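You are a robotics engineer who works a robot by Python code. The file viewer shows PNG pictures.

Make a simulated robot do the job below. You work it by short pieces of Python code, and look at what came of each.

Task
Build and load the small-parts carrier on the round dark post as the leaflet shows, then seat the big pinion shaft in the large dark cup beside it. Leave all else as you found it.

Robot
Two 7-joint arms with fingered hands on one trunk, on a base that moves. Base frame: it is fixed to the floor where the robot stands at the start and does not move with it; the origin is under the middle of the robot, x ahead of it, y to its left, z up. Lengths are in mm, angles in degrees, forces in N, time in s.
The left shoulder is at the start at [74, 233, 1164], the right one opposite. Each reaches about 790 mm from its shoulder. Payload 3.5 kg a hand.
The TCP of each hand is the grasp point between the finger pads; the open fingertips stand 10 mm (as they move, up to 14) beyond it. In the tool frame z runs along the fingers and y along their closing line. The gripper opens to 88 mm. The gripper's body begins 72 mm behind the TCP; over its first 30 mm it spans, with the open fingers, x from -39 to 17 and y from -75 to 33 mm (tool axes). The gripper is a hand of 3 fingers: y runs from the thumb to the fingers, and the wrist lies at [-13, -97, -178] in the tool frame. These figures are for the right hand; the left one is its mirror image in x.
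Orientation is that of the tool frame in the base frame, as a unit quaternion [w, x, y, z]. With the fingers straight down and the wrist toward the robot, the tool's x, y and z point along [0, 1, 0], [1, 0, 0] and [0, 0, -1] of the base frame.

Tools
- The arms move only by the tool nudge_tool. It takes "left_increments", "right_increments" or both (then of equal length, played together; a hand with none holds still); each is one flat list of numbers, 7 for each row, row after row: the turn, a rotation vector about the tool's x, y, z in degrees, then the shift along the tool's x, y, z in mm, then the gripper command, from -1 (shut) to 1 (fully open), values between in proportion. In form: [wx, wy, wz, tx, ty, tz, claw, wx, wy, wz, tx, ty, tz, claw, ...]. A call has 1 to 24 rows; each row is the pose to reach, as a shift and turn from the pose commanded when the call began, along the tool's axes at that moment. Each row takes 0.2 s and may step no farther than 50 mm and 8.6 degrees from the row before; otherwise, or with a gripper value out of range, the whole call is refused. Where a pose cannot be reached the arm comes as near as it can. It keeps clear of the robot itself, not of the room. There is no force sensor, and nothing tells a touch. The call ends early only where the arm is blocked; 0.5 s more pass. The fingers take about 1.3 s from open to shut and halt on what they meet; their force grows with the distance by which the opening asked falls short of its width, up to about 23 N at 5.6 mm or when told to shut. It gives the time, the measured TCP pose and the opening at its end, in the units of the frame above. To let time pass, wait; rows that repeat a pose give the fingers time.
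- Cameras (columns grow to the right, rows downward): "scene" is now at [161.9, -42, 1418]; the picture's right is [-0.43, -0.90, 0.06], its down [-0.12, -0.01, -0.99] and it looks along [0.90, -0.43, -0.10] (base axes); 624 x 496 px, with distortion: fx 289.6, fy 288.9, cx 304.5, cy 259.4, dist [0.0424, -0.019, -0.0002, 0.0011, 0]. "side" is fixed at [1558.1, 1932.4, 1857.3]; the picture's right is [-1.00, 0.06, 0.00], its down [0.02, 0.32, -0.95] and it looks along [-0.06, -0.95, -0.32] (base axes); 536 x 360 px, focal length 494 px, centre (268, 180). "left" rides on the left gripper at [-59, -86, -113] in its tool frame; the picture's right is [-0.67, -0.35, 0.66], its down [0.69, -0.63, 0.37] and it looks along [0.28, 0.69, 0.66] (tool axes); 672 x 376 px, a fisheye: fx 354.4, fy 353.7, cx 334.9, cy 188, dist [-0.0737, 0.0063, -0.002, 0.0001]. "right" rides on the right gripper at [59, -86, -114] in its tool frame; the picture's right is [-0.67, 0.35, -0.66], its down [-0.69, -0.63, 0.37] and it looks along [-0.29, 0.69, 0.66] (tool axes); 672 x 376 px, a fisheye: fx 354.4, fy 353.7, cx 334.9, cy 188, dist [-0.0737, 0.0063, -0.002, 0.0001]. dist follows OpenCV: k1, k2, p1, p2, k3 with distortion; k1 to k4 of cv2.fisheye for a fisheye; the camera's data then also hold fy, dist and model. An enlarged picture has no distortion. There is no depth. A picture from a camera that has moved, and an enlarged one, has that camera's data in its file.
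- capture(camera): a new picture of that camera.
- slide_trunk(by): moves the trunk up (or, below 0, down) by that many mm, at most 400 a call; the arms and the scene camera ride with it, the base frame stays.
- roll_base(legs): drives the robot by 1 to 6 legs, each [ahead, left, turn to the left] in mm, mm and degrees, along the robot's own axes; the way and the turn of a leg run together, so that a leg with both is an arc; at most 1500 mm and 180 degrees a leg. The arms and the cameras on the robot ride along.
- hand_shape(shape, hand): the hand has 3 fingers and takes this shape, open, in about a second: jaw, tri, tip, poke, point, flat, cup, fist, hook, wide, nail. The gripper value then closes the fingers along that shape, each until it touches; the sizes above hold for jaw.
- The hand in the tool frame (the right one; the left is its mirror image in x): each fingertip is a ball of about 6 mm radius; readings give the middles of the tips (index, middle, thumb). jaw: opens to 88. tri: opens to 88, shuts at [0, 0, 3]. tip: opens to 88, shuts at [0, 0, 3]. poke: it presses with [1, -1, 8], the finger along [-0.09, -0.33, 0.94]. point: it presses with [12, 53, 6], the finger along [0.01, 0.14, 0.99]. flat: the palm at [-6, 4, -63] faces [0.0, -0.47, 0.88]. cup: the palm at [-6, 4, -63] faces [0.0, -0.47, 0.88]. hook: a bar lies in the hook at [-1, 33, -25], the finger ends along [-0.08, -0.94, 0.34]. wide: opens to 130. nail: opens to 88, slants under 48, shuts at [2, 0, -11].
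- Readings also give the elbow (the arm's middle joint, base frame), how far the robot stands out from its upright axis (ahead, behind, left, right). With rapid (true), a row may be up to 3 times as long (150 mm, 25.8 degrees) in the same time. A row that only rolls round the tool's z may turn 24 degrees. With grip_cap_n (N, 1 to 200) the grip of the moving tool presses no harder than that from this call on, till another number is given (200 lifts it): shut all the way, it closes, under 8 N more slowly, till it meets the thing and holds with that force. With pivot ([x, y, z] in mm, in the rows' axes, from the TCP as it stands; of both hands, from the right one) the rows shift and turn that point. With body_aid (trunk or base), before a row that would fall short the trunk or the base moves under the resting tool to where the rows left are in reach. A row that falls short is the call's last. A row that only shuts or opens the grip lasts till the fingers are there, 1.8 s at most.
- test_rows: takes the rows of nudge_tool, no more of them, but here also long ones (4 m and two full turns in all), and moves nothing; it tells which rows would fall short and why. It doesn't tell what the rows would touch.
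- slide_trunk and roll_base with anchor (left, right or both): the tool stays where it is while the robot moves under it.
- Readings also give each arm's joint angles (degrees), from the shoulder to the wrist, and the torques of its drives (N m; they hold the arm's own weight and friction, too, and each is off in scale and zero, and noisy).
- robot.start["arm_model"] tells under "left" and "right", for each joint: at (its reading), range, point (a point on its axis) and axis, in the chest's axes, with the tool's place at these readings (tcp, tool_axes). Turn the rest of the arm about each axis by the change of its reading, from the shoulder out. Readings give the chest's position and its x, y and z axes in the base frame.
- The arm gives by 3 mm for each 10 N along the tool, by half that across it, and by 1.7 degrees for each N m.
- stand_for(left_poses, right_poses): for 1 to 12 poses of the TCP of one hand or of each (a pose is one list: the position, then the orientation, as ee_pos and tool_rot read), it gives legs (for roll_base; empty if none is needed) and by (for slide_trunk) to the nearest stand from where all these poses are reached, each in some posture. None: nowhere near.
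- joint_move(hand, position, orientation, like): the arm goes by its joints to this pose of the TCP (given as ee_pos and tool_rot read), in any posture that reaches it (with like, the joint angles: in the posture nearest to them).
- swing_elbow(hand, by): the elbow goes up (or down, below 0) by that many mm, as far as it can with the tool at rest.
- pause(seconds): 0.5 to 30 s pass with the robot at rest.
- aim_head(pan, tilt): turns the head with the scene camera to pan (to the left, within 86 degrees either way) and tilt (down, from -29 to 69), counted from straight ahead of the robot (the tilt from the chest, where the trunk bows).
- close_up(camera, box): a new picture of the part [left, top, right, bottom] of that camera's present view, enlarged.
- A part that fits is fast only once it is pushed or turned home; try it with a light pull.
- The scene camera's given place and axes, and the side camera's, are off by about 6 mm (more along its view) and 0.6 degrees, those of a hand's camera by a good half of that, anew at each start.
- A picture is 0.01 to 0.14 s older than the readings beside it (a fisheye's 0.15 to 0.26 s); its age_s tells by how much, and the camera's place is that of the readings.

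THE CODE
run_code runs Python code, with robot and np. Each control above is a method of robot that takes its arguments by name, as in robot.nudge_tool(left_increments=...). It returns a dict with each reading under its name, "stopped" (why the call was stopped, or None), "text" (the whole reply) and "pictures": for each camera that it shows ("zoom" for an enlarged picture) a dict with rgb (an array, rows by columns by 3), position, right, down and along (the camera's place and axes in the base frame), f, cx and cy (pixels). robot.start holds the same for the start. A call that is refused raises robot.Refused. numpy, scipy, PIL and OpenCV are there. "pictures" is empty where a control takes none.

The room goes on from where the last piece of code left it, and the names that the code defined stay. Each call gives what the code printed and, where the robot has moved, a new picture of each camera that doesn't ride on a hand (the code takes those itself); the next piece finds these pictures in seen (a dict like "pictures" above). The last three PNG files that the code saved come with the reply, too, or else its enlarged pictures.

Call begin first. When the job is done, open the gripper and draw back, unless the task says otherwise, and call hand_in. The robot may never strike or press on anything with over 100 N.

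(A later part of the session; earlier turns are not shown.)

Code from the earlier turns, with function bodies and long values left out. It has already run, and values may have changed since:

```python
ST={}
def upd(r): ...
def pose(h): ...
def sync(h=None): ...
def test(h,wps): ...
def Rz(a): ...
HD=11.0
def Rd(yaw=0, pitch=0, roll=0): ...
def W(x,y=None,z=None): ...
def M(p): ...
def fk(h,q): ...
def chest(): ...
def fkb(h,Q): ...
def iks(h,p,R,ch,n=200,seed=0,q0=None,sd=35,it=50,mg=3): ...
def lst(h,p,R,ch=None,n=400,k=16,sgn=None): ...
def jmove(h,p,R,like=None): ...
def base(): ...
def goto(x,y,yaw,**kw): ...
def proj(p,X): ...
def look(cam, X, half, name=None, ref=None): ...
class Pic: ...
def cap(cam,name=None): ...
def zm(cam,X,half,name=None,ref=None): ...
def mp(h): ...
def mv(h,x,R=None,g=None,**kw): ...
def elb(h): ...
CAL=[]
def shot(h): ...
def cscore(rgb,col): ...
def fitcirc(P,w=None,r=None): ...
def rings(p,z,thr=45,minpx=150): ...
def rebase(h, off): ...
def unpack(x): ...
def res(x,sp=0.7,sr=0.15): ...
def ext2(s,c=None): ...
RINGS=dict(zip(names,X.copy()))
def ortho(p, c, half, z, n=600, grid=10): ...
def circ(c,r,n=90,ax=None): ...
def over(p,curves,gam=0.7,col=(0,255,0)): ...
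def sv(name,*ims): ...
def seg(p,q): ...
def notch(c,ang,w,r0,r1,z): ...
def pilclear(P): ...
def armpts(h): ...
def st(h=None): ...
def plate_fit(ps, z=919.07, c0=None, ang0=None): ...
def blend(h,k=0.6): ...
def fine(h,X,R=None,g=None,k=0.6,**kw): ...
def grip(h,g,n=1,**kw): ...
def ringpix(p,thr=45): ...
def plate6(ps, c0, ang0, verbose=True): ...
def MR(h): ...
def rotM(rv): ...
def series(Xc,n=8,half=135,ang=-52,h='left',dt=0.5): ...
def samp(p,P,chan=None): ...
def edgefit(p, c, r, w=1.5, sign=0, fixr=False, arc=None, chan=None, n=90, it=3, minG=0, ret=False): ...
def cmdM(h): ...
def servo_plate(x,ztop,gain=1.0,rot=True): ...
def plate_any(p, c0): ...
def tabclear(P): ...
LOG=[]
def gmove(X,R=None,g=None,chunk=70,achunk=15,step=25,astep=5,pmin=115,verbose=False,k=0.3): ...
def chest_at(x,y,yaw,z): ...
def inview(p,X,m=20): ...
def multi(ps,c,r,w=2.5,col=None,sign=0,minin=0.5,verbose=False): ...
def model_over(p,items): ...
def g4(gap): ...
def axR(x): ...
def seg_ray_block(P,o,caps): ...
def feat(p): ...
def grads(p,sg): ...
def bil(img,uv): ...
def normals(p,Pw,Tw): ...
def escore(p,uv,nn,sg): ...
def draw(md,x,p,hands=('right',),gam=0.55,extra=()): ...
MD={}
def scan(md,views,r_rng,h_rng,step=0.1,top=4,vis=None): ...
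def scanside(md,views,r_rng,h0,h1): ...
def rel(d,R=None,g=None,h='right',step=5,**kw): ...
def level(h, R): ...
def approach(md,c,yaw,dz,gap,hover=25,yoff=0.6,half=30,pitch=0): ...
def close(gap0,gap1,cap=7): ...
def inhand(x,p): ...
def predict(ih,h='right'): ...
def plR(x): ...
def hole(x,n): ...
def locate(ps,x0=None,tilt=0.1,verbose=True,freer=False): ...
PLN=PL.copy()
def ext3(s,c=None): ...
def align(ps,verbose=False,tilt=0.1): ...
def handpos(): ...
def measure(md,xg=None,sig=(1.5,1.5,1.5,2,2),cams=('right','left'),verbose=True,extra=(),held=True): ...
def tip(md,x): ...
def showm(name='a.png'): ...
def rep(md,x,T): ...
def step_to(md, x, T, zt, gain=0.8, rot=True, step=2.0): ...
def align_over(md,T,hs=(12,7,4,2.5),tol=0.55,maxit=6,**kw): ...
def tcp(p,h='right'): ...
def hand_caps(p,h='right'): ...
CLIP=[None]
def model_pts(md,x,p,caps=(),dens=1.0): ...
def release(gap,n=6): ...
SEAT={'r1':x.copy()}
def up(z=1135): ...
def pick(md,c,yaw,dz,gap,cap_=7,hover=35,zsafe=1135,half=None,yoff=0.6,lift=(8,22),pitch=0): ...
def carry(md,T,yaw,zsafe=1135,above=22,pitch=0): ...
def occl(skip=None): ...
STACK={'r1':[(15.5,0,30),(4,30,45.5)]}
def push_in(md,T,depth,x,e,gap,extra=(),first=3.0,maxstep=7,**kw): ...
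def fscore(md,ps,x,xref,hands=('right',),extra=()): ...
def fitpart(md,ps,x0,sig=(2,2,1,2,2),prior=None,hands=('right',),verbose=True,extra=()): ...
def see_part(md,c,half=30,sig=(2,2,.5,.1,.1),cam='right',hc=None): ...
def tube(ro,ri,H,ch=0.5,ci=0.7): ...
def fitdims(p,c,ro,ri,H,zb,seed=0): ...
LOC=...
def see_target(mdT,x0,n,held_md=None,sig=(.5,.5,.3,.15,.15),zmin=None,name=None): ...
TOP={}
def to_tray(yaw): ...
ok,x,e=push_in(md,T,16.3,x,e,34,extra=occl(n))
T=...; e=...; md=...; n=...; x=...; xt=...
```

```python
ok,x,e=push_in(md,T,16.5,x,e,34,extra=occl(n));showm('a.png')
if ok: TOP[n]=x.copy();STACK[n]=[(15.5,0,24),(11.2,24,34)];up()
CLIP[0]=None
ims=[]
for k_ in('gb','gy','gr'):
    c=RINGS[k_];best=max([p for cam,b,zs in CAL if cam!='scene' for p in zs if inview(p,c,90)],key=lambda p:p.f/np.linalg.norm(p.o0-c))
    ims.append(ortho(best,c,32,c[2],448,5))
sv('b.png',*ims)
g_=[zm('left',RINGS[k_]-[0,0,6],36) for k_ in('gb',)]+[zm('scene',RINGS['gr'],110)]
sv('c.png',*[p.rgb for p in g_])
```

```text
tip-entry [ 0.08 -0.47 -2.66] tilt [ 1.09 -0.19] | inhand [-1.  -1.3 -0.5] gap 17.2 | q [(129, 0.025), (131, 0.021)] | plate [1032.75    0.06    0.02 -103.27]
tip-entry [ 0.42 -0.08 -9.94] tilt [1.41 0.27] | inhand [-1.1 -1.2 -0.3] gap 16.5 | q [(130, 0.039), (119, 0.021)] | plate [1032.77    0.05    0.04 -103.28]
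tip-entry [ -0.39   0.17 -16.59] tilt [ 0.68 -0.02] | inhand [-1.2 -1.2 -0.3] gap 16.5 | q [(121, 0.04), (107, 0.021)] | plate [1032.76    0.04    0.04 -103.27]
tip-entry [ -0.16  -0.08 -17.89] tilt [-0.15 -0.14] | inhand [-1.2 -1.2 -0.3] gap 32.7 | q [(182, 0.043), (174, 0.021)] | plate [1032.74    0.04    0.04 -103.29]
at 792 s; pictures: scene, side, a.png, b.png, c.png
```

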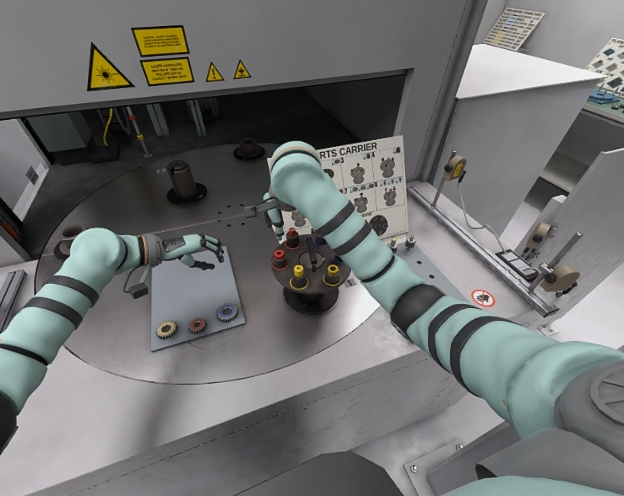

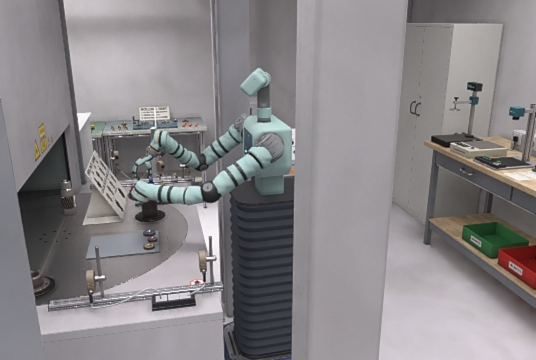

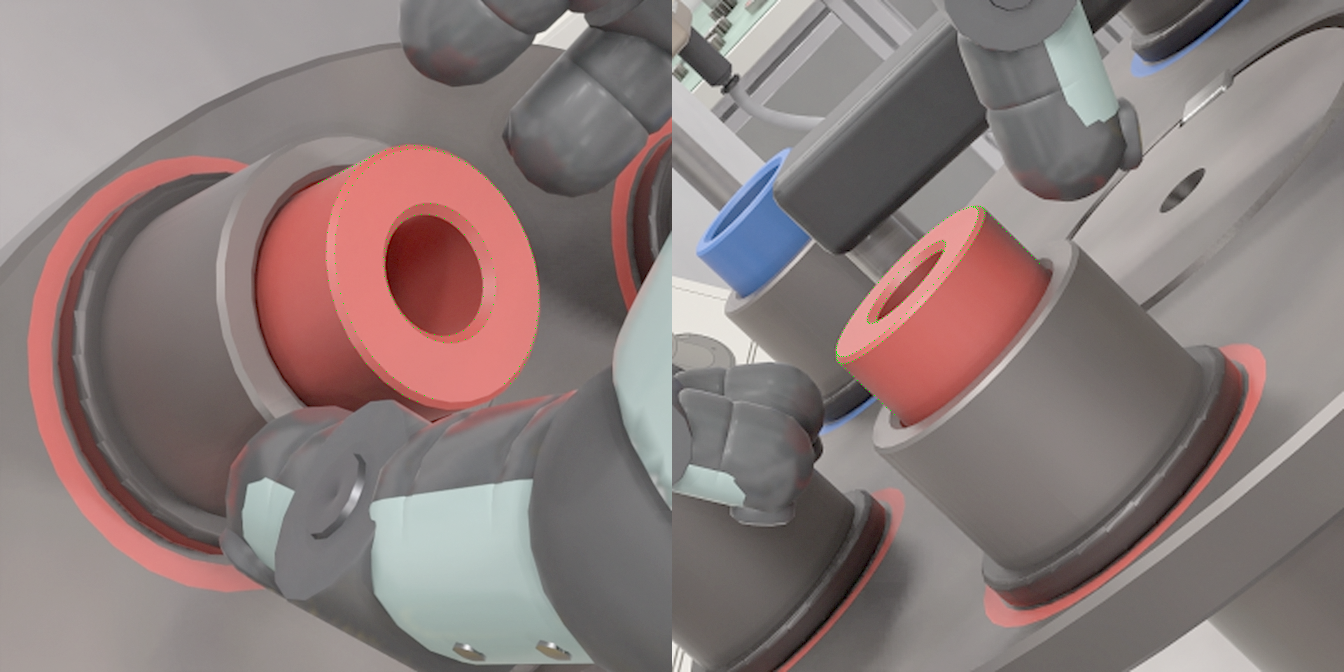

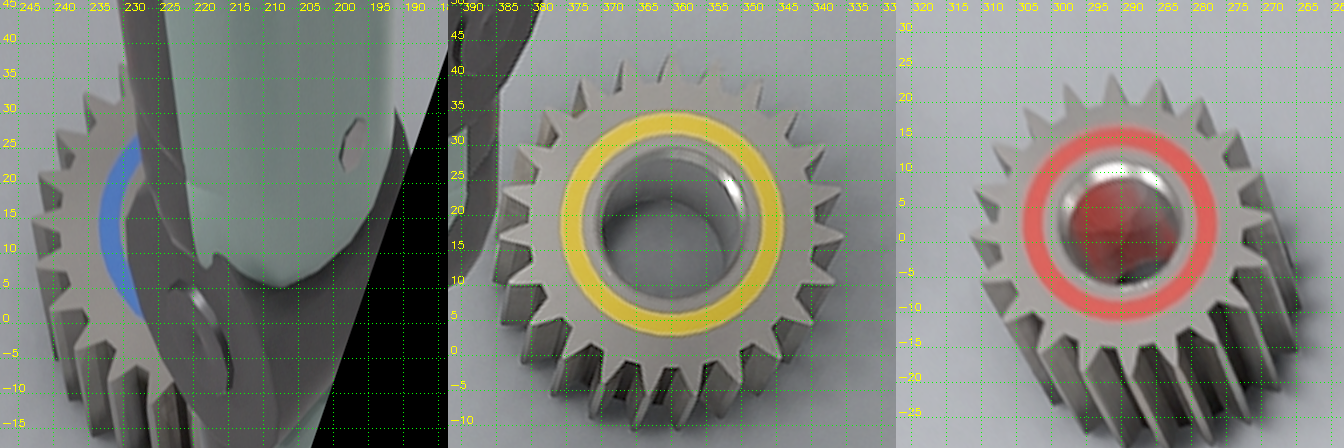

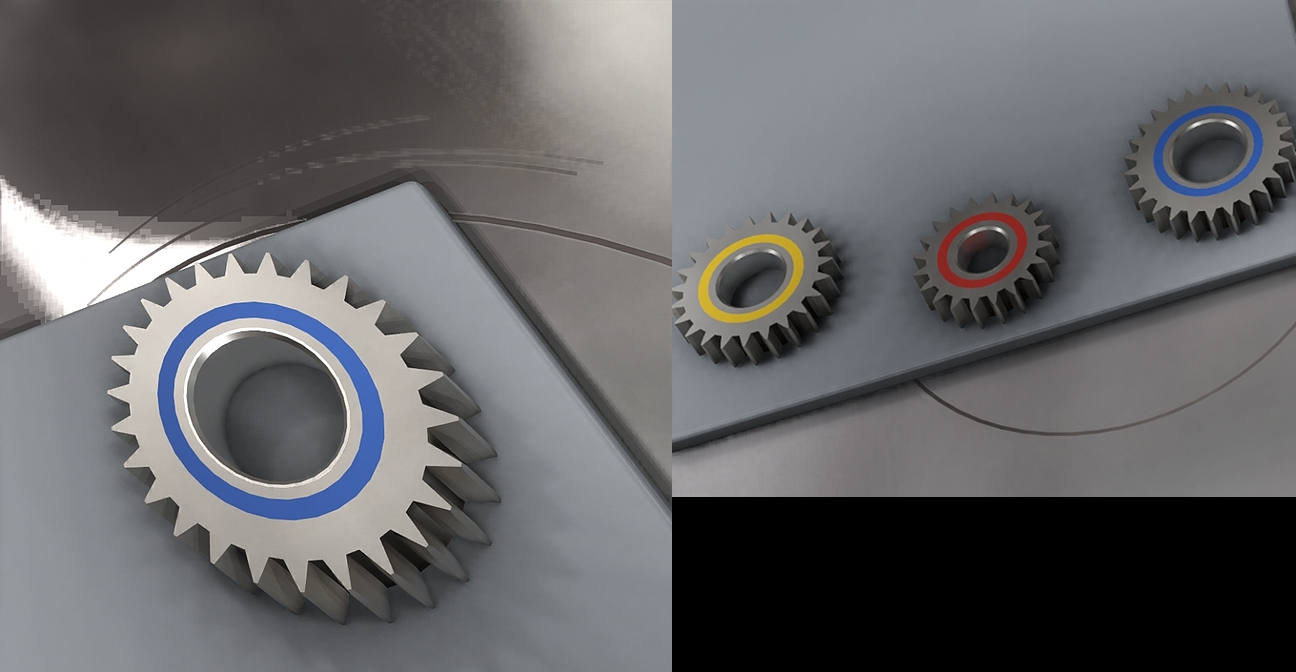

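```python
for k_,rb in(('gb',12),('gy',10),('gr',8)):
    c=RINGS[k_];vs=[(p,np.r_[c,0,0]) for cam,b,zs in CAL if cam=='right' for p in zs if inview(p,c,120)]
    vs=[v for v in vs if not seg_ray_block(circ(c,rb+7,12),v[0].ext()[0],hand_caps(v[0])).any()]
    m=dict(circ=[],side=[],solid=[],bore=[])
    print(k_,len(vs),scan(m,vs,(rb+2,rb+7),(0,0),step=0.05),scan(m,vs,(rb-.6,rb+1.6),(-1.6,.3)),scan(m,vs,(rb-.2,rb+.2),(-13,-10)))
for k_,yaw in(('gb',15),('gr',25),('gy',30),('gy',40)):
    Q,P=iks('right',W(RINGS[k_]+[0,0,-1.5]),Rd(yaw),chest(),q0=ST['right_joint angles'],n=60,sd=15)
    print(k_,yaw,len(Q),Q[0].round(0) if len(Q) else None,P[0,3].round(0) if len(Q) else None)
```

```text
gb 9 [(17.8, 0.0, 0.81), (15.0, 0.0, 0.79)] [(12.4, -1.4, 0.8), (12.8, -0.1, 0.8)] [(11.8, -10.7, 0.53), (12.2, -10.0, 0.52)]
gy 12 [(15.9, 0.0, 0.77), (13.0, 0.0, 0.76)] [(10.7, 0.0, 0.83), (10.3, -0.9, 0.81)] [(9.8, -10.0, 0.33), (9.8, -13.0, 0.33), (9.8, -11.0, 0.32)]
gr 12 [(13.8, 0.0, 0.84), (11.1, 0.0, 0.84)] [(8.2, -1.1, 0.84), (8.7, -0.1, 0.83)] [(8.2, -10.0, 0.43), (8.1, -11.0, 0.41), (7.8, -13.0, 0.36)]
gb 15 60 [ 43.   6. -43.  63.  32. -68.  55.] [-289.  -12. 1125.]
gr 25 60 [ 50.  -1. -48.  52.  35. -61.  48.] [-277.   35. 1147.]
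gy 30 0 None None
gy 40 0 None None
at 792 s; pictures: none, as the robot has not moved
```

```python
def gear(rb,ro):
    return dict(circ=[(rb+5.85,0),(rb+3.03,0),(rb+0.75,0),(rb+0.05,-0.75)],side=[],solid=[(ro-3,-12,0)],bore=[(rb,-13,0),(rb+.75,-.75,0)],r=ro,H=12,L=12,hc=-4,half=ro+6,phalf=ro+4)
MD.update(gb=gear(12,28),gy=gear(10,24.5),gr=gear(8,21.5))
OBS_L=([45,205,1110],Rd(-80,22))
def left_away():
    blend('left',.5);mv('left',[10,330,1170],Rd(-70,20));mv('left',[-60,560,1200],Rd(-40,10))
def left_obs():
    mv('left',[10,330,1170],Rd(-70,20));blend('left',.5);r=mv('left',*OBS_L,step=25);st('left')
left_away()
gmove([-10,80,1150],Rd(10))
r=upd(robot.slide_trunk(by=-70,anchor='both'));sync();st();print(ST['chest position'])
for k_,yaw in(('gb',15),('gr',22),('gy',30)):
    Q,P=iks('right',W(RINGS[k_]+[0,0,-1.5]),Rd(yaw),chest(),q0=ST['right_joint angles'],n=60,sd=15)
    print(k_,yaw,len(Q),Q[0].round(0) if len(Q) else None,P[0,3].round(0) if len(Q) else None)
gmove([14,215,1135],Rd(15),g=g4(70),verbose=True)
pick(MD['gb'],RINGS['gb'],15,-1.0,70,cap_=7,zsafe=1050,hover=25,yoff=0.3,lift=(6,24));st('right')
```

```text
left [ -59.4  563.8 1198.1] err [0. 0. 0.] rerr [-0.  0.  0.] gap 12.9 elb [-420.  739. 1305.] q [ 39.  94. -23. 104. 131. -64.  -2.] 
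right [ -10.4   81.5 1149.8] err [0. 0. 0.] rerr [ 0. -0.  0.] gap 32.7 elb [-240.  -79. 1109.] q [  53.   19.  -11.  107.   84. -147.   84.] pil 315
[1430.9, -285.9, 1262.5]
gb 15 60 [ 45.   7. -36.  77.  37. -86.  58.] [-280.  -19. 1055.]
gr 22 60 [ 51.   1. -42.  68.  38. -80.  56.] [-268.   24. 1074.]
gy 30 60 [ 64.  -9. -44.  42.  41. -64.  44.] [-252.   89. 1127.]
[   2.  148. 1142.] [-229.  -36. 1120.] [  58.   13.  -18.   99.   74. -138.   80.] pil 333 tab 97
[  14.  215. 1135.] [-215.  -18. 1146.] [  64.   12.  -27.   90.   70. -125.   78.] pil 340 tab 104
Traceback (most recent call last):
  File "code93", line 17, in <module>
    pick(MD['gb'],RINGS['gb'],15,-1.0,70,cap_=7,zsafe=1050,hover=25,yoff=0.3,lift=(6,24));st('right')
    ~~~~^^^^^^^^^^^^^^^^^^^^^^^^^^^^^^^^^^^^^^^^^^^^^^^^^^^^^^^^^^^^^^^^^^^^^^^^^^^^^^^^^
  File "code67", line 8, in pick
    x,p=approach(md,c,yaw,dz,gap,hover=hover,half=half,yoff=yoff,pitch=pitch)
        ~~~~~~~~^^^^^^^^^^^^^^^^^^^^^^^^^^^^^^^^^^^^^^^^^^^^^^^^^^^^^^^^^^^^^
  File "code58", line 13, in approach
    gmove(c+[0,0,dz+hover]-yv*yoff,R,g=g4(gap),step=15);fine('right',c+[0,0,dz+hover]-yv*yoff,R);upd(robot.pause(seconds=.5))
    ~~~~~^^^^^^^^^^^^^^^^^^^^^^^^^^^^^^^^^^^^^^^^^^^^^^
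  File "code48", line 26, in gmove
    if pc<85 or tc<80: raise RuntimeError('gmove: clearance pil %.0f tab %.0f'%(pc,tc))
                       ^^^^^^^^^^^^^^^^^^^^^^^^^^^^^^^^^^^^^^^^^^^^^^^^^^^^^^^^^^^^^^^^
RuntimeError: gmove: clearance pil 332 tab 77
at 804 s; pictures: scene, side
```

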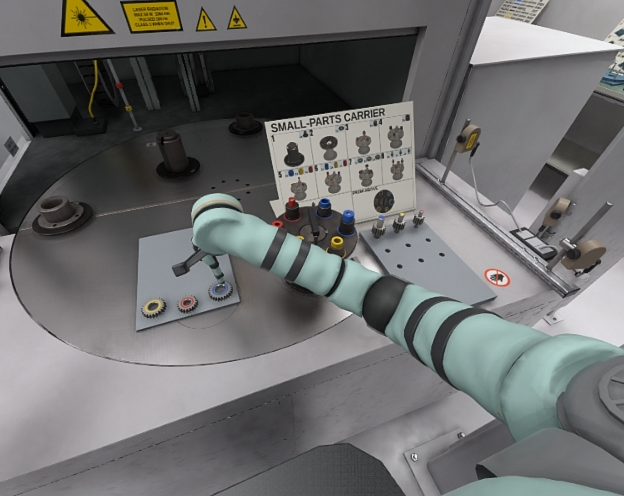

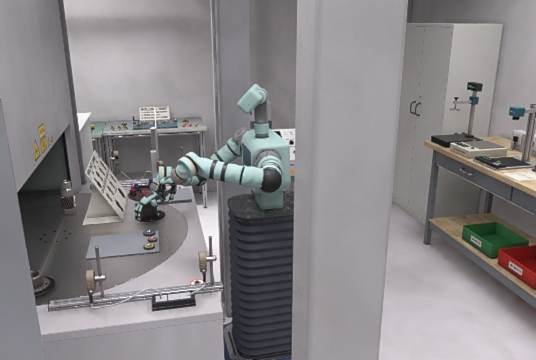

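```python
st('right');print(armpts('right').round(0))
CTOP=[1082]
def tabclear(P):
    pts=np.concatenate([P[i]+(P[i+1]-P[i])*np.linspace(0,1,12)[:,None] for i in range(2,5)])
    d1=np.hypot(np.maximum(-205-pts[:,0],0),np.maximum(pts[:,2]-900,0))
    dx=np.maximum(-235-pts[:,0],0);dy=np.maximum(np.maximum(pts[:,1]+170,-380-pts[:,1]),0)
    d2=np.sqrt(dx**2+dy**2+np.maximum(pts[:,2]-np.interp(pts[:,0],[0,20],[925,990]),0)**2)
    d3=np.hypot(np.maximum(np.hypot(pts[:,0]-4,pts[:,1]+8)-104,0),np.maximum(pts[:,2]-CTOP[0],0))
    return min(d1.min(),d2.min(),d3.min())
upd(robot.swing_elbow(hand='right',by=50));st('right')
gmove([14,215,990],Rd(-5),verbose=True)
pick(MD['gb'],RINGS['gb'],-5,-1.0,70,cap_=7,zsafe=980,hover=25,yoff=0.3,lift=(6,24));st('right');print(tabclear(armpts('right')))
```

```text
right [ 13.3 216.7 997.3] err [-0.8  1.2 -0.3] rerr [ 0.2  0.2 -0.2] gap 71.0 elb [-253.  -35. 1087.] q [  52.   12.  -37.   86.   51. -100.   68.] pil 332
[[-507.   41. 1261.]
 [-491.  -24. 1268.]
 [-423.  -34. 1210.]
 [-249.  -33. 1087.]
 [-180.   32. 1103.]
 [ -79.  180. 1177.]
 [ -47.  189. 1133.]]
right [ 13.6 216.4 997.6] err [-0.5  0.8 -0. ] rerr [ 0.2  0.1 -0.2] gap 71.0 elb [-220.  -66. 1138.] q [ 62.  22. -54.  86.  60. -91.  78.] pil 320
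[ 14. 215. 994.] [-220.  -58. 1134.] [ 61.  20. -53.  85.  58. -99.  90.] pil 325 tab 84
[ 14. 215. 990.] [-223.  -41. 1128.] [  61.   17.  -53.   83.   57. -107.  102.] pil 330 tab 85
Traceback (most recent call last):
  File "code94", line 13, in <module>
    pick(MD['gb'],RINGS['gb'],-5,-1.0,70,cap_=7,zsafe=980,hover=25,yoff=0.3,lift=(6,24));st('right');print(tabclear(armpts('right')))
    ~~~~^^^^^^^^^^^^^^^^^^^^^^^^^^^^^^^^^^^^^^^^^^^^^^^^^^^^^^^^^^^^^^^^^^^^^^^^^^^^^^^^
  File "code67", line 8, in pick
    x,p=approach(md,c,yaw,dz,gap,hover=hover,half=half,yoff=yoff,pitch=pitch)
        ~~~~~~~~^^^^^^^^^^^^^^^^^^^^^^^^^^^^^^^^^^^^^^^^^^^^^^^^^^^^^^^^^^^^^
  File "code58", line 13, in approach
    gmove(c+[0,0,dz+hover]-yv*yoff,R,g=g4(gap),step=15);fine('right',c+[0,0,dz+hover]-yv*yoff,R);upd(robot.pause(seconds=.5))
    ~~~~~^^^^^^^^^^^^^^^^^^^^^^^^^^^^^^^^^^^^^^^^^^^^^^
  File "code48", line 26, in gmove
    if pc<85 or tc<80: raise RuntimeError('gmove: clearance pil %.0f tab %.0f'%(pc,tc))
                       ^^^^^^^^^^^^^^^^^^^^^^^^^^^^^^^^^^^^^^^^^^^^^^^^^^^^^^^^^^^^^^^^
RuntimeError: gmove: clearance pil 330 tab 78
at 808 s; pictures: scene, side
```

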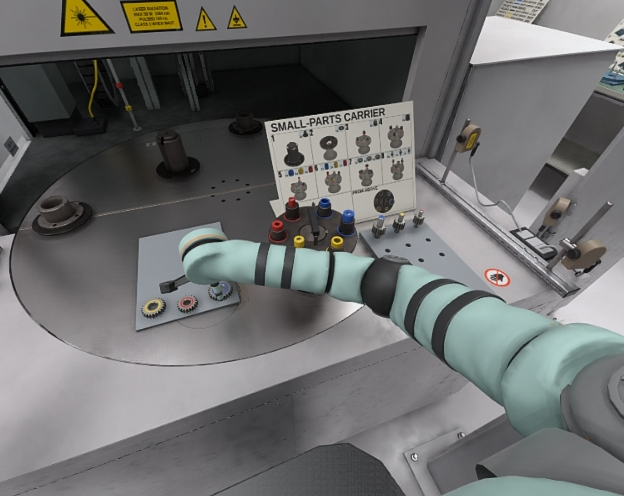

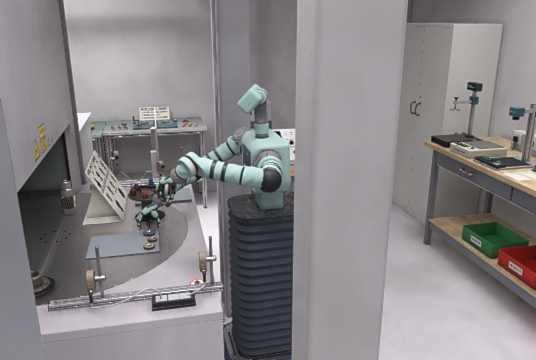

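```python
def tabclear(P):
    pts=np.concatenate([P[i]+(P[i+1]-P[i])*np.linspace(0,1,12)[:,None] for i in range(2,5)])
    d1=np.hypot(np.maximum(-205-pts[:,0],0),np.maximum(pts[:,2]-900,0))
    dx=np.maximum(-235-pts[:,0],0);dy=np.maximum(np.maximum(pts[:,1]+170,-380-pts[:,1]),0)
    d2=np.sqrt(dx**2+dy**2+np.maximum(pts[:,2]-np.interp(pts[:,0],[0,20],[925,990]),0)**2)
    ds=[d1.min(),d2.min(),np.hypot(np.maximum(np.hypot(pts[:,0]-4,pts[:,1]+8)-100,0),np.maximum(pts[:,2]-1034,0)).min()]
    for n_,l in STACK.items():
        h=hole(PLN,n_)
        for r,z0,z1 in l: ds.append(np.hypot(np.maximum(np.hypot(pts[:,0]-h[0],pts[:,1]-h[1])-r,0),np.maximum(pts[:,2]-h[2]-z1,0)).min())
    return min(ds)
print(tabclear(armpts('right')));st('right')
pick(MD['gb'],RINGS['gb'],-5,-1.0,70,cap_=7,zsafe=950,hover=25,yoff=0.3,lift=(6,24));st('right');print(tabclear(armpts('right')))
```

```text
99.54945857411342
right [ 13.2 213.3 945.6] err [-0.7 -2.4  0.4] rerr [0.  0.2 0.1] gap 71.0 elb [-234.  -39. 1115.] q [  58.   16.  -56.   80.   51. -100.  100.] pil 330
fit [ 14.07 213.92 921.56  -0.     0.  ] score 266 [(310, 345, 0.062)]
to go [  0.82   0.48 -25.1 ]
fit [ 13.47 214.98 921.56   0.    -0.03] score 260 [(305, 345, 0.062)]
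to go [-0.88 -0.94 -0.56]
fit [ 13.7  215.08 921.57  -0.01   0.  ] score 96 [(87, 345, 0.103)]
to go [-1.   -1.85  1.34]
fit [ 13.85 214.74 921.58  -0.01  -0.  ] score 100 [(94, 345, 0.135)]
to go [1.01 0.69 1.44]
right [ 13.9 215.5 920. ] err [ 1.   2.2 -0.7] rerr [0.  0.2 0.1] gap 71.0 elb [-235.  -39. 1107.] q [ 58.  15. -59.  77.  48. -94. 100.] pil 331
gap 49.3 [[8.1, 31.0, 3.5], [-7.9, 30.3, 2.7], [-0.2, -32.8, 1.8]]
fit [ 11.79 215.65 919.55   0.13  -0.04] score 242 [(303, 345, 0.048)]
in hand (array([ 1.62, -0.93, -0.65]), array([-0., -0., -1.]))
50.0 [[8.1, 31.0, 3.5], [-7.9, 30.3, 2.7], [1.0, -32.3, 3.0]]
fit [ 13.39 216.13 949.59  -2.09   0.49] score 252 [(310, 345, 0.061)]
in hand (array([ 2.01, -0.93, -0.18]), array([ 0.04,  0.  , -1.  ]))
right [ 12.4 213.3 950. ] err [-0.5  0.  -0.7] rerr [0.  0.2 0.1] gap 50.0 elb [-231.  -41. 1116.] q [  59.   16.  -56.   80.   52. -100.  101.] pil 330
99.11503330529891
at 820 s; pictures: scene, side, a.png
```

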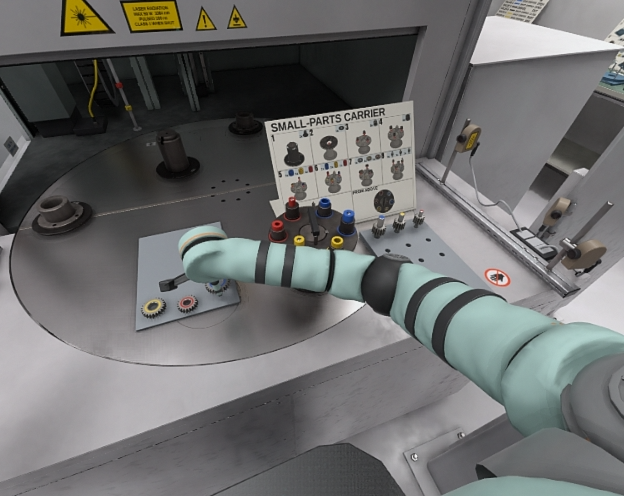

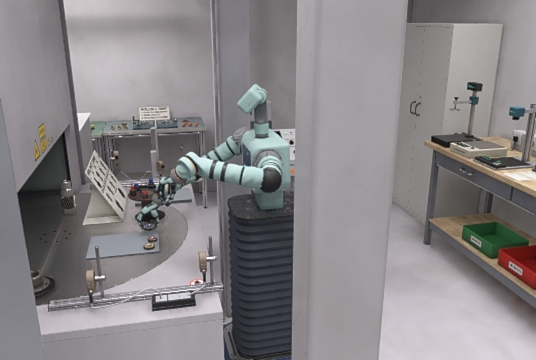

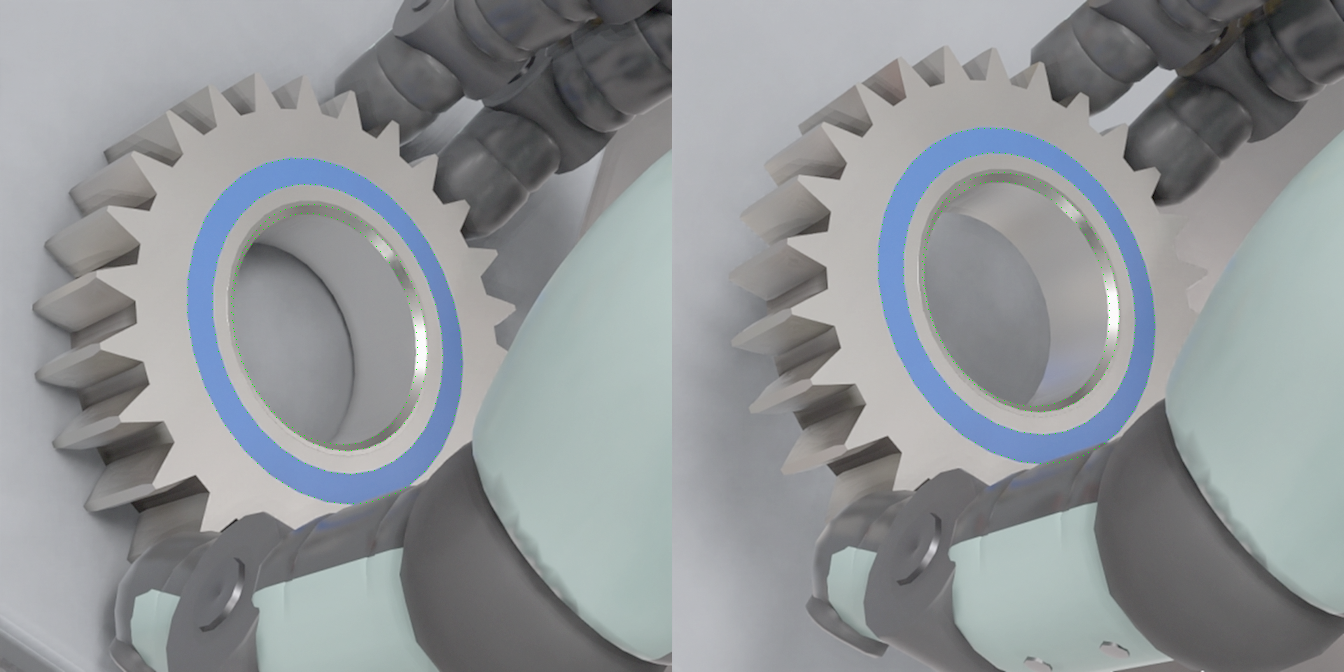

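```python
md=MD['gb'];n='b2';T=TOP[n][:3].copy();CLIP[0]=None
carry(md,T,0,above=18,zsafe=1140)
left_obs()
x=measure(md,extra=occl(n),sig=(2,2,1.5,3,3));e=rep(md,x,T);showm('c.png')
xt=see_target(MD['bushB'],TOP[n],n,None,name='b.png',zmin=T[2]-17);T=xt[:3].copy()
```

```text
right [ -10.3  -83.5 1111.7] err [ 2.3 -0.3  1.8] rerr [ 0.2 -0.   0. ] gap 49.1 elb [-312. -235. 1140.] q [  41.   51.  -12.  108.   84. -114.   71.] pil 166
left [  43.9  204.5 1109.2] err [-1.1 -0.5 -0.8] rerr [-0.2  0.1 -0.1] gap 12.9 elb [-208.  516. 1181.] q [ 67.  29. -40.  67. 120. -71. -27.] 
tip-entry [ 1.14 -1.38 18.75] tilt [-1.98 -0.15] | inhand [ 1.8 -1.4  0.2] gap 48.8 | q [(318, 0.062), (282, 0.062)] | plate [1031.84    0.03    0.09 -103.24]
target [ -13.53  -81.67 1079.88    0.1     0.  ] moved [ 0.02 -0.01 -0.25] [(88, 265, 0.063), (205, 231, 0.045)]
at 835 s; pictures: scene, side, c.png, b.png
```

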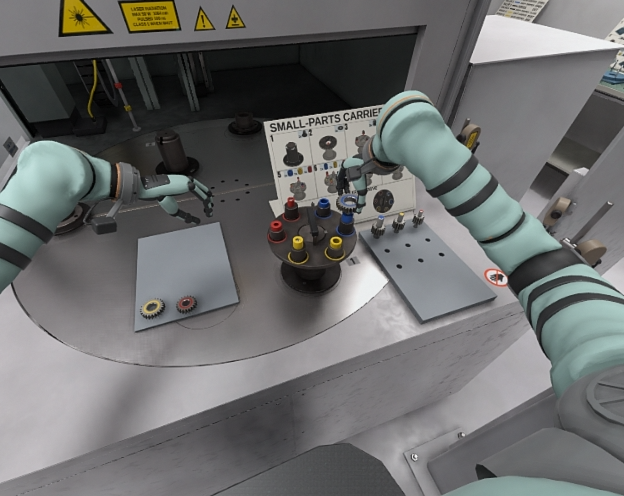

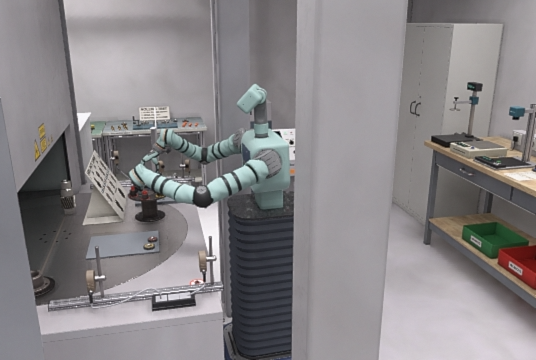

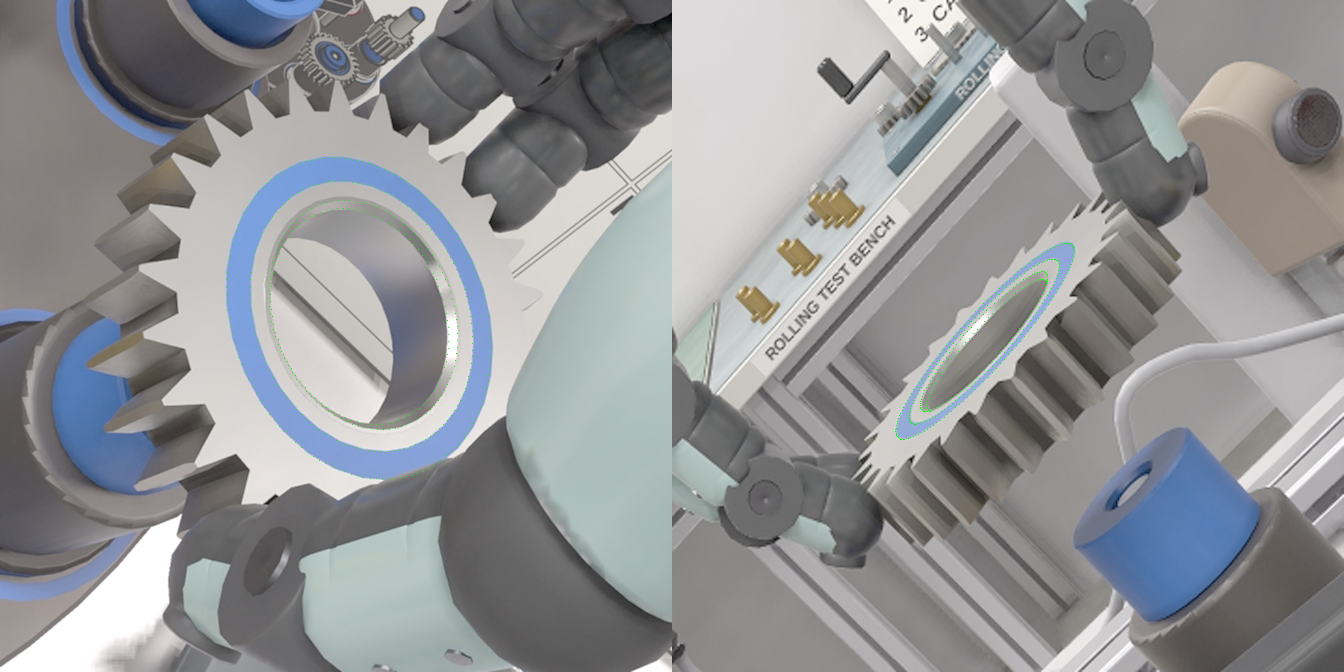

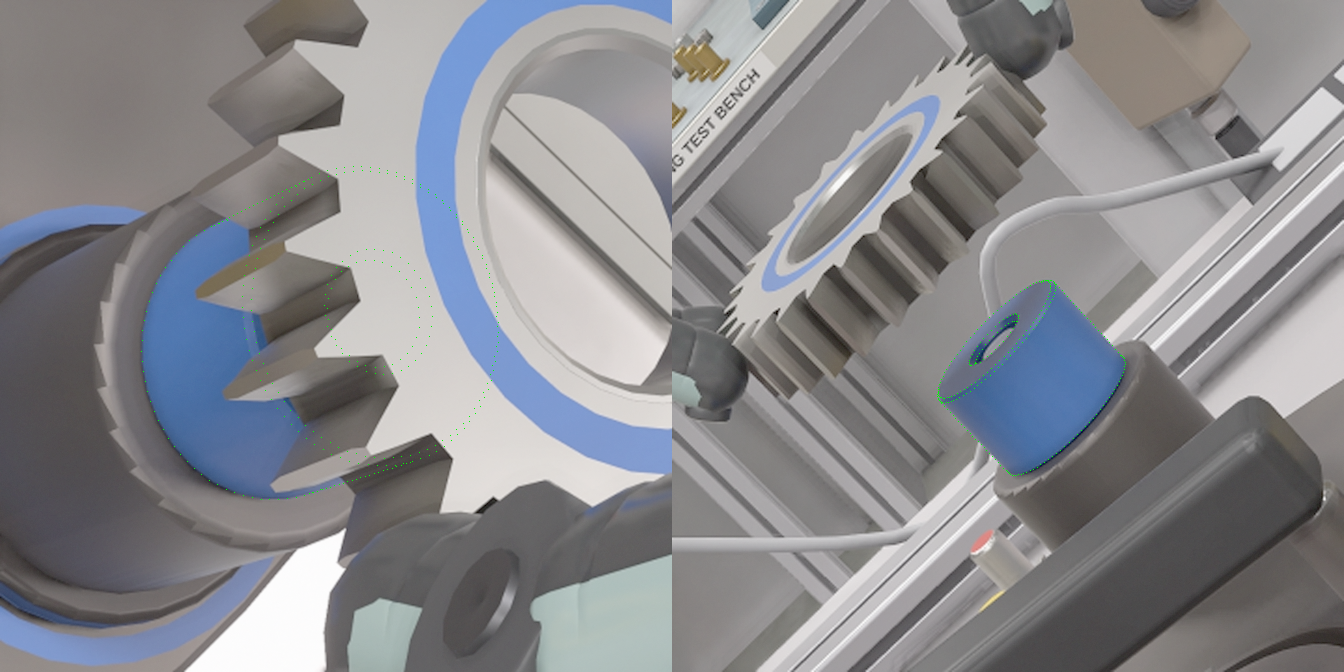

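```python
x,e=align_over(md,T,hs=(9,5,2.5),extra=occl(n));showm('b.png')
if np.hypot(*e[:2])<0.7 and np.hypot(*x[3:])<1.6:
    ok,x,e=push_in(md,T,16.8,x,e,68,extra=occl(n),maxstep=5)
    if ok: STACK[n]=[(15.5,0,30),(28,30,42),(11.7,42,47)];up()
```

```text
tip-entry [ 1.01 -2.04 19.41] tilt [-4.33 -0.14] | inhand [ 1.6 -1.6 -0.1] gap 48.8 | q [(316, 0.062), (296, 0.064)] | plate [1031.82    0.04    0.09 -103.24]
tip-entry [-0.02  2.71  8.46] tilt [-1.16 -0.64] | inhand [ 2.5 -1.4  0.2] gap 49.9 | q [(311, 0.062), (286, 0.066)] | plate [1031.81    0.04    0.09 -103.24]
tip-entry [ 0.14 -0.17  5.73] tilt [-0.33  0.08] | inhand [ 2.  -1.5  0. ] gap 48.7 | q [(320, 0.061), (287, 0.062)] | plate [1031.87    0.04    0.09 -103.24]
tip-entry [-1.17  0.06  2.44] tilt [-0.39  0.04] | inhand [ 2.  -1.5  0.1] gap 48.7 | q [(321, 0.06), (271, 0.082)] | plate [1031.84    0.04    0.09 -103.23]
tip-entry [0.44 0.16 3.12] tilt [-0.38  0.09] | inhand [ 2.1 -1.5  0.1] gap 49.4 | q [(318, 0.061), (281, 0.063)] | plate [1031.86    0.04    0.08 -103.23]
tip-entry [ 0.36  0.33 -4.63] tilt [0.11 0.16] | inhand [ 2.2 -1.4  0.4] gap 49.7 | q [(320, 0.061), (291, 0.059)] | plate [1031.81    0.05    0.09 -103.23]
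tip-entry [ 0.29  0.43 -9.91] tilt [-0.05  0.13] | inhand [ 2.2 -1.4  0.4] gap 49.7 | q [(319, 0.074), (297, 0.063)] | plate [1031.8     0.04    0.09 -103.24]
tip-entry [  0.55   0.6  -15.19] tilt [-0.63  0.2 ] | inhand [ 2.1 -1.4  0.4] gap 49.8 | q [(269, 0.057), (206, 0.089)] | plate [1031.84    0.04    0.08 -103.24]
tip-entry [  0.88  -0.03 -15.44] tilt [-0.42  0.1 ] | inhand [ 2.1 -1.4  0.4] gap 49.8 | q [(266, 0.05), (204, 0.082)] | plate [1031.91    0.04    0.09 -103.24]
tip-entry [  1.06  -0.44 -16.66] tilt [-0.12  0.24] | inhand [ 2.2 -1.4  0.5] gap 49.8 | q [(248, 0.052), (216, 0.074)] | plate [1031.8     0.04    0.09 -103.24]
tip-entry [  0.85  -0.41 -16.81] tilt [-0.07  0.01] | inhand [ 2.2 -1.4  0.5] gap 68.9 | q [(253, 0.054), (206, 0.075)] | plate [1031.9     0.04    0.09 -103.24]
at 853 s; pictures: scene, side, b.png, a.png
```

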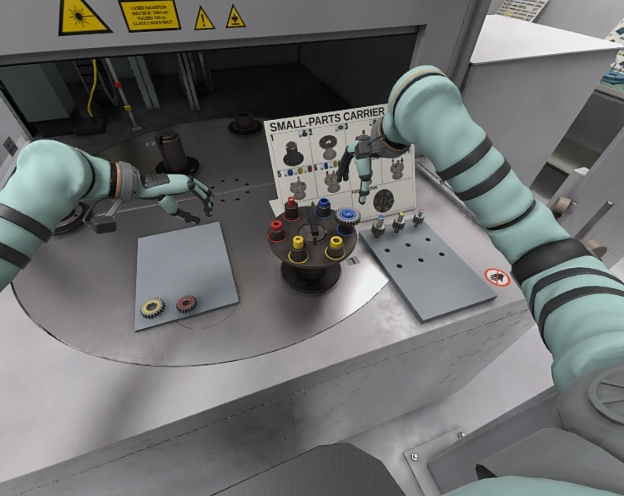

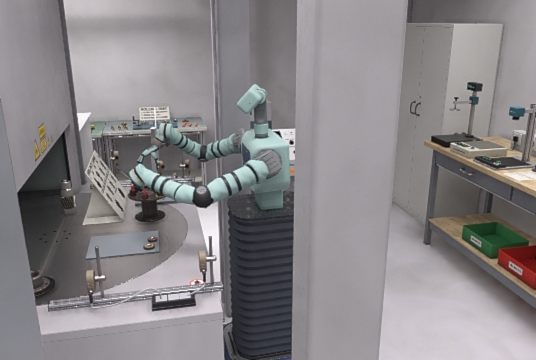

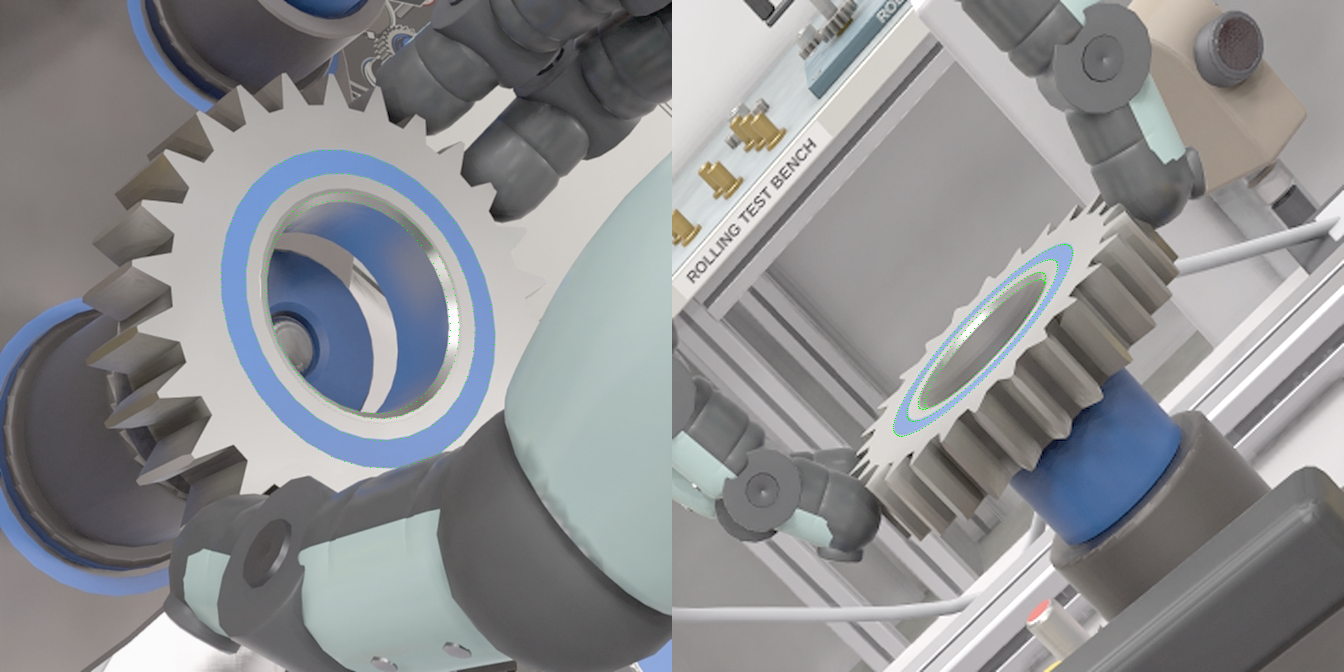

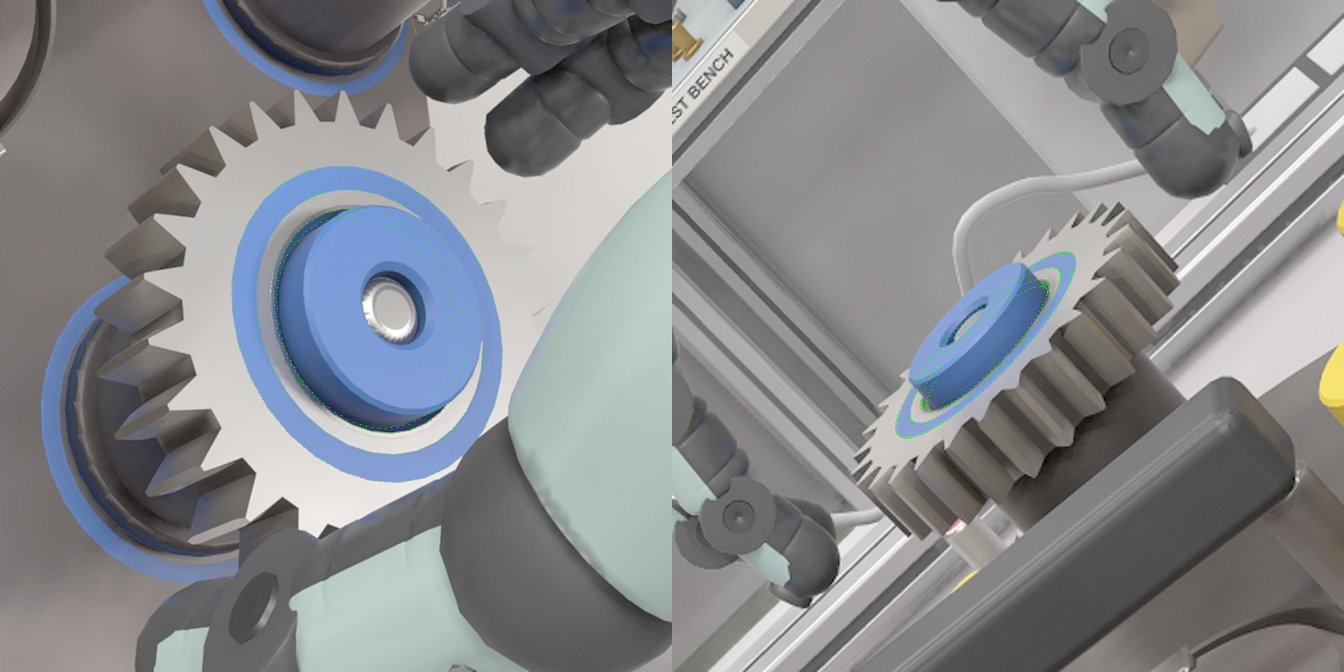

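```python
def approach(md,c,yaw,dz,gap,hover=25,yoff=0.6,half=30,pitch=0):
    c=np.array(c,float);R=Rd(yaw,pitch);yv=(Rz(-HD)@Rd(yaw))[:,1]
    gmove(c+[0,0,dz+hover]-yv*yoff,R,g=g4(gap),step=15);fine('right',c+[0,0,dz+hover]-yv*yoff,R);upd(robot.pause(seconds=.5))
    def seeit(c0):
        x,p=see_part(md,np.r_[c0[:2],c[2]],half,sig=(1.6,1.6,.7,.1,.1))
        if fitpart.q[0][0]<0.6*fitpart.q[0][1]:
            x=fitpart(md,[p],np.r_[c0[:2],c[2]],sig=(2.5,2.5,1.5,.1,.1))
            if fitpart.q[0][0]<0.55*fitpart.q[0][1]: sv('a.png',draw(md,x,p));raise RuntimeError('poor fit')
        d=x[:3]-yv*yoff+[0,0,dz]-tcp(p)[0];print('to go',d);return x,p,d
    x,p,d=seeit(c)
    rel([d[0],d[1],0]);rel([0,0,d[2]],step=8);upd(robot.pause(seconds=.5))
    for i in range(4):
        x,p,d=seeit(x[:3])
        if np.linalg.norm(d[:2])<0.75 and abs(d[2])<1.0: break
        if i<3: rel(d*.7);upd(robot.pause(seconds=.5))
    st('right');return x,p
left_away()
gmove([0,150,1140],Rd(5),g=g4(57));gmove([3,290,1080],Rd(12),verbose=True)
pick(MD['gr'],RINGS['gr'],12,-1.8,57,cap_=7,zsafe=1000,hover=25,yoff=0.4,lift=(6,24));st('right');print(tabclear(armpts('right')))
md=MD['gr'];n='r1';T=TOP[n][:3].copy();CLIP[0]=None
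carry(md,T,0,above=18,zsafe=1140)
left_obs()
x=measure(md,extra=occl(n),sig=(2,2,1.5,3,3));e=rep(md,x,T)
xt=see_target(MD['bushR'],TOP[n],n,None,zmin=T[2]-17);T=xt[:3].copy()
x,e=align_over(md,T,hs=(9,5,2.5),extra=occl(n));showm('b.png')
```

```text
[   1.  197. 1120.] [-205.  -64. 1174.] [  68.   22.  -40.   95.   77. -122.   95.] pil 324 tab 158
[   2.  243. 1100.] [-204.  -29. 1171.] [  69.   16.  -44.   89.   71. -116.   92.] pil 334 tab 147
[   3.  290. 1080.] [-205.    5. 1177.] [  72.   11.  -49.   81.   67. -107.   89.] pil 343 tab 150
fit [  2.7  289.92 921.5    0.01  -0.02] score 198 [(238, 249, 0.06)]
to go [  0.68  -0.07 -25.34]
fit [  2.89 289.97 920.51   0.01   0.01] score 196 [(237, 249, 0.061)]
to go [-1.24 -2.38 -2.28]
fit [  2.44 291.03 920.63   0.03   0.03] score 197 [(234, 249, 0.061)]
to go [-0.11 -0.92 -0.07]
fit [  2.95 290.59 920.82   0.02   0.03] score 197 [(236, 249, 0.06)]
to go [ 0.54 -0.8   0.4 ]
fit [  2.93 290.08 921.55   0.03   0.01] score 199 [(235, 249, 0.06)]
to go [0.05 0.06 0.16]
right [  2.1 289.9 920.5] err [-0.3  2.8  2.8] rerr [0.2 0.  0. ] gap 58.5 elb [-231.    1. 1113.] q [ 61.   8. -61.  69.  47. -82.  83.] pil 342
gap 35.9 [[7.7, 23.2, 3.1], [-6.9, 23.9, 1.8], [0.9, -24.8, 3.2]]
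fit [  2.55 289.98 921.46   0.09   0.  ] score 190 [(219, 238, 0.059)]
in hand (array([ 0.01,  0.05, -1.95]), array([ 0.,  0., -1.]))
36.4 [[8.5, 23.7, 3.2], [-6.9, 23.9, 1.8], [-0.7, -25.0, 2.3]]
fit [  3.13 287.37 950.08  -1.43   0.13] score 185 [(221, 246, 0.059)]
in hand (array([ 0.15, -0.08, -1.95]), array([ 0.03,  0.01, -1.  ]))
right [  2.3 287.3 948.4] err [-0.1  0.2  0.7] rerr [0.2 0.  0. ] gap 36.4 elb [-228.   -4. 1121.] q [ 62.   9. -58.  74.  50. -88.  84.] pil 341
116.52791283604536
right [  76.8   12.6 1107.5] err [ 0.3 -1.5 -0.7] rerr [-0.1  0.1 -0.3] gap 35.4 elb [-234. -162. 1178.] q [  61.   41.  -32.   86.   74. -104.   72.] pil 265
left [  45.8  206.4 1111.1] err [0.8 1.4 1.1] rerr [-0.   0.2 -0.1] gap 12.9 elb [-207.  518. 1181.] q [ 67.  29. -39.  67. 120. -72. -27.] 
tip-entry [ 0.11 -1.62 16.96] tilt [-0.88  0.24] | inhand [ 0.1 -0.1 -1.6] gap 36.1 | q [(226, 0.061), (219, 0.044)] | plate [1032.31   -0.01    0.05 -103.22]
target [  76.47   13.69 1079.91    0.03   -0.01] moved [ 0.12 -0.16 -0.24] [(100, 205, 0.04), (174, 184, 0.042)]
tip-entry [-0.2  -1.15 17.41] tilt [-0.87  0.29] | inhand [ 0.1 -0.2 -1.7] gap 36.1 | q [(227, 0.045), (220, 0.044)] | plate [1032.17    0.      0.06 -103.22]
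tip-entry [0.5  2.54 8.82] tilt [0.09 0.02] | inhand [ 0.1 -0.2 -1.7] gap 36.1 | q [(229, 0.044), (224, 0.052)] | plate [1032.24   -0.      0.05 -103.21]
tip-entry [0.1  0.48 4.89] tilt [0.06 0.05] | inhand [ 0.2 -0.3 -1.9] gap 36.1 | q [(229, 0.059), (223, 0.06)] | plate [1032.27    0.04    0.07 -103.19]
tip-entry [-0.06 -0.47  3.06] tilt [0.06 0.05] | inhand [ 0.1 -0.2 -1.7] gap 36.1 | q [(228, 0.043), (225, 0.042)] | plate [1032.15    0.05    0.07 -103.2 ]
at 900 s; pictures: scene, side, a.png, b.png
```

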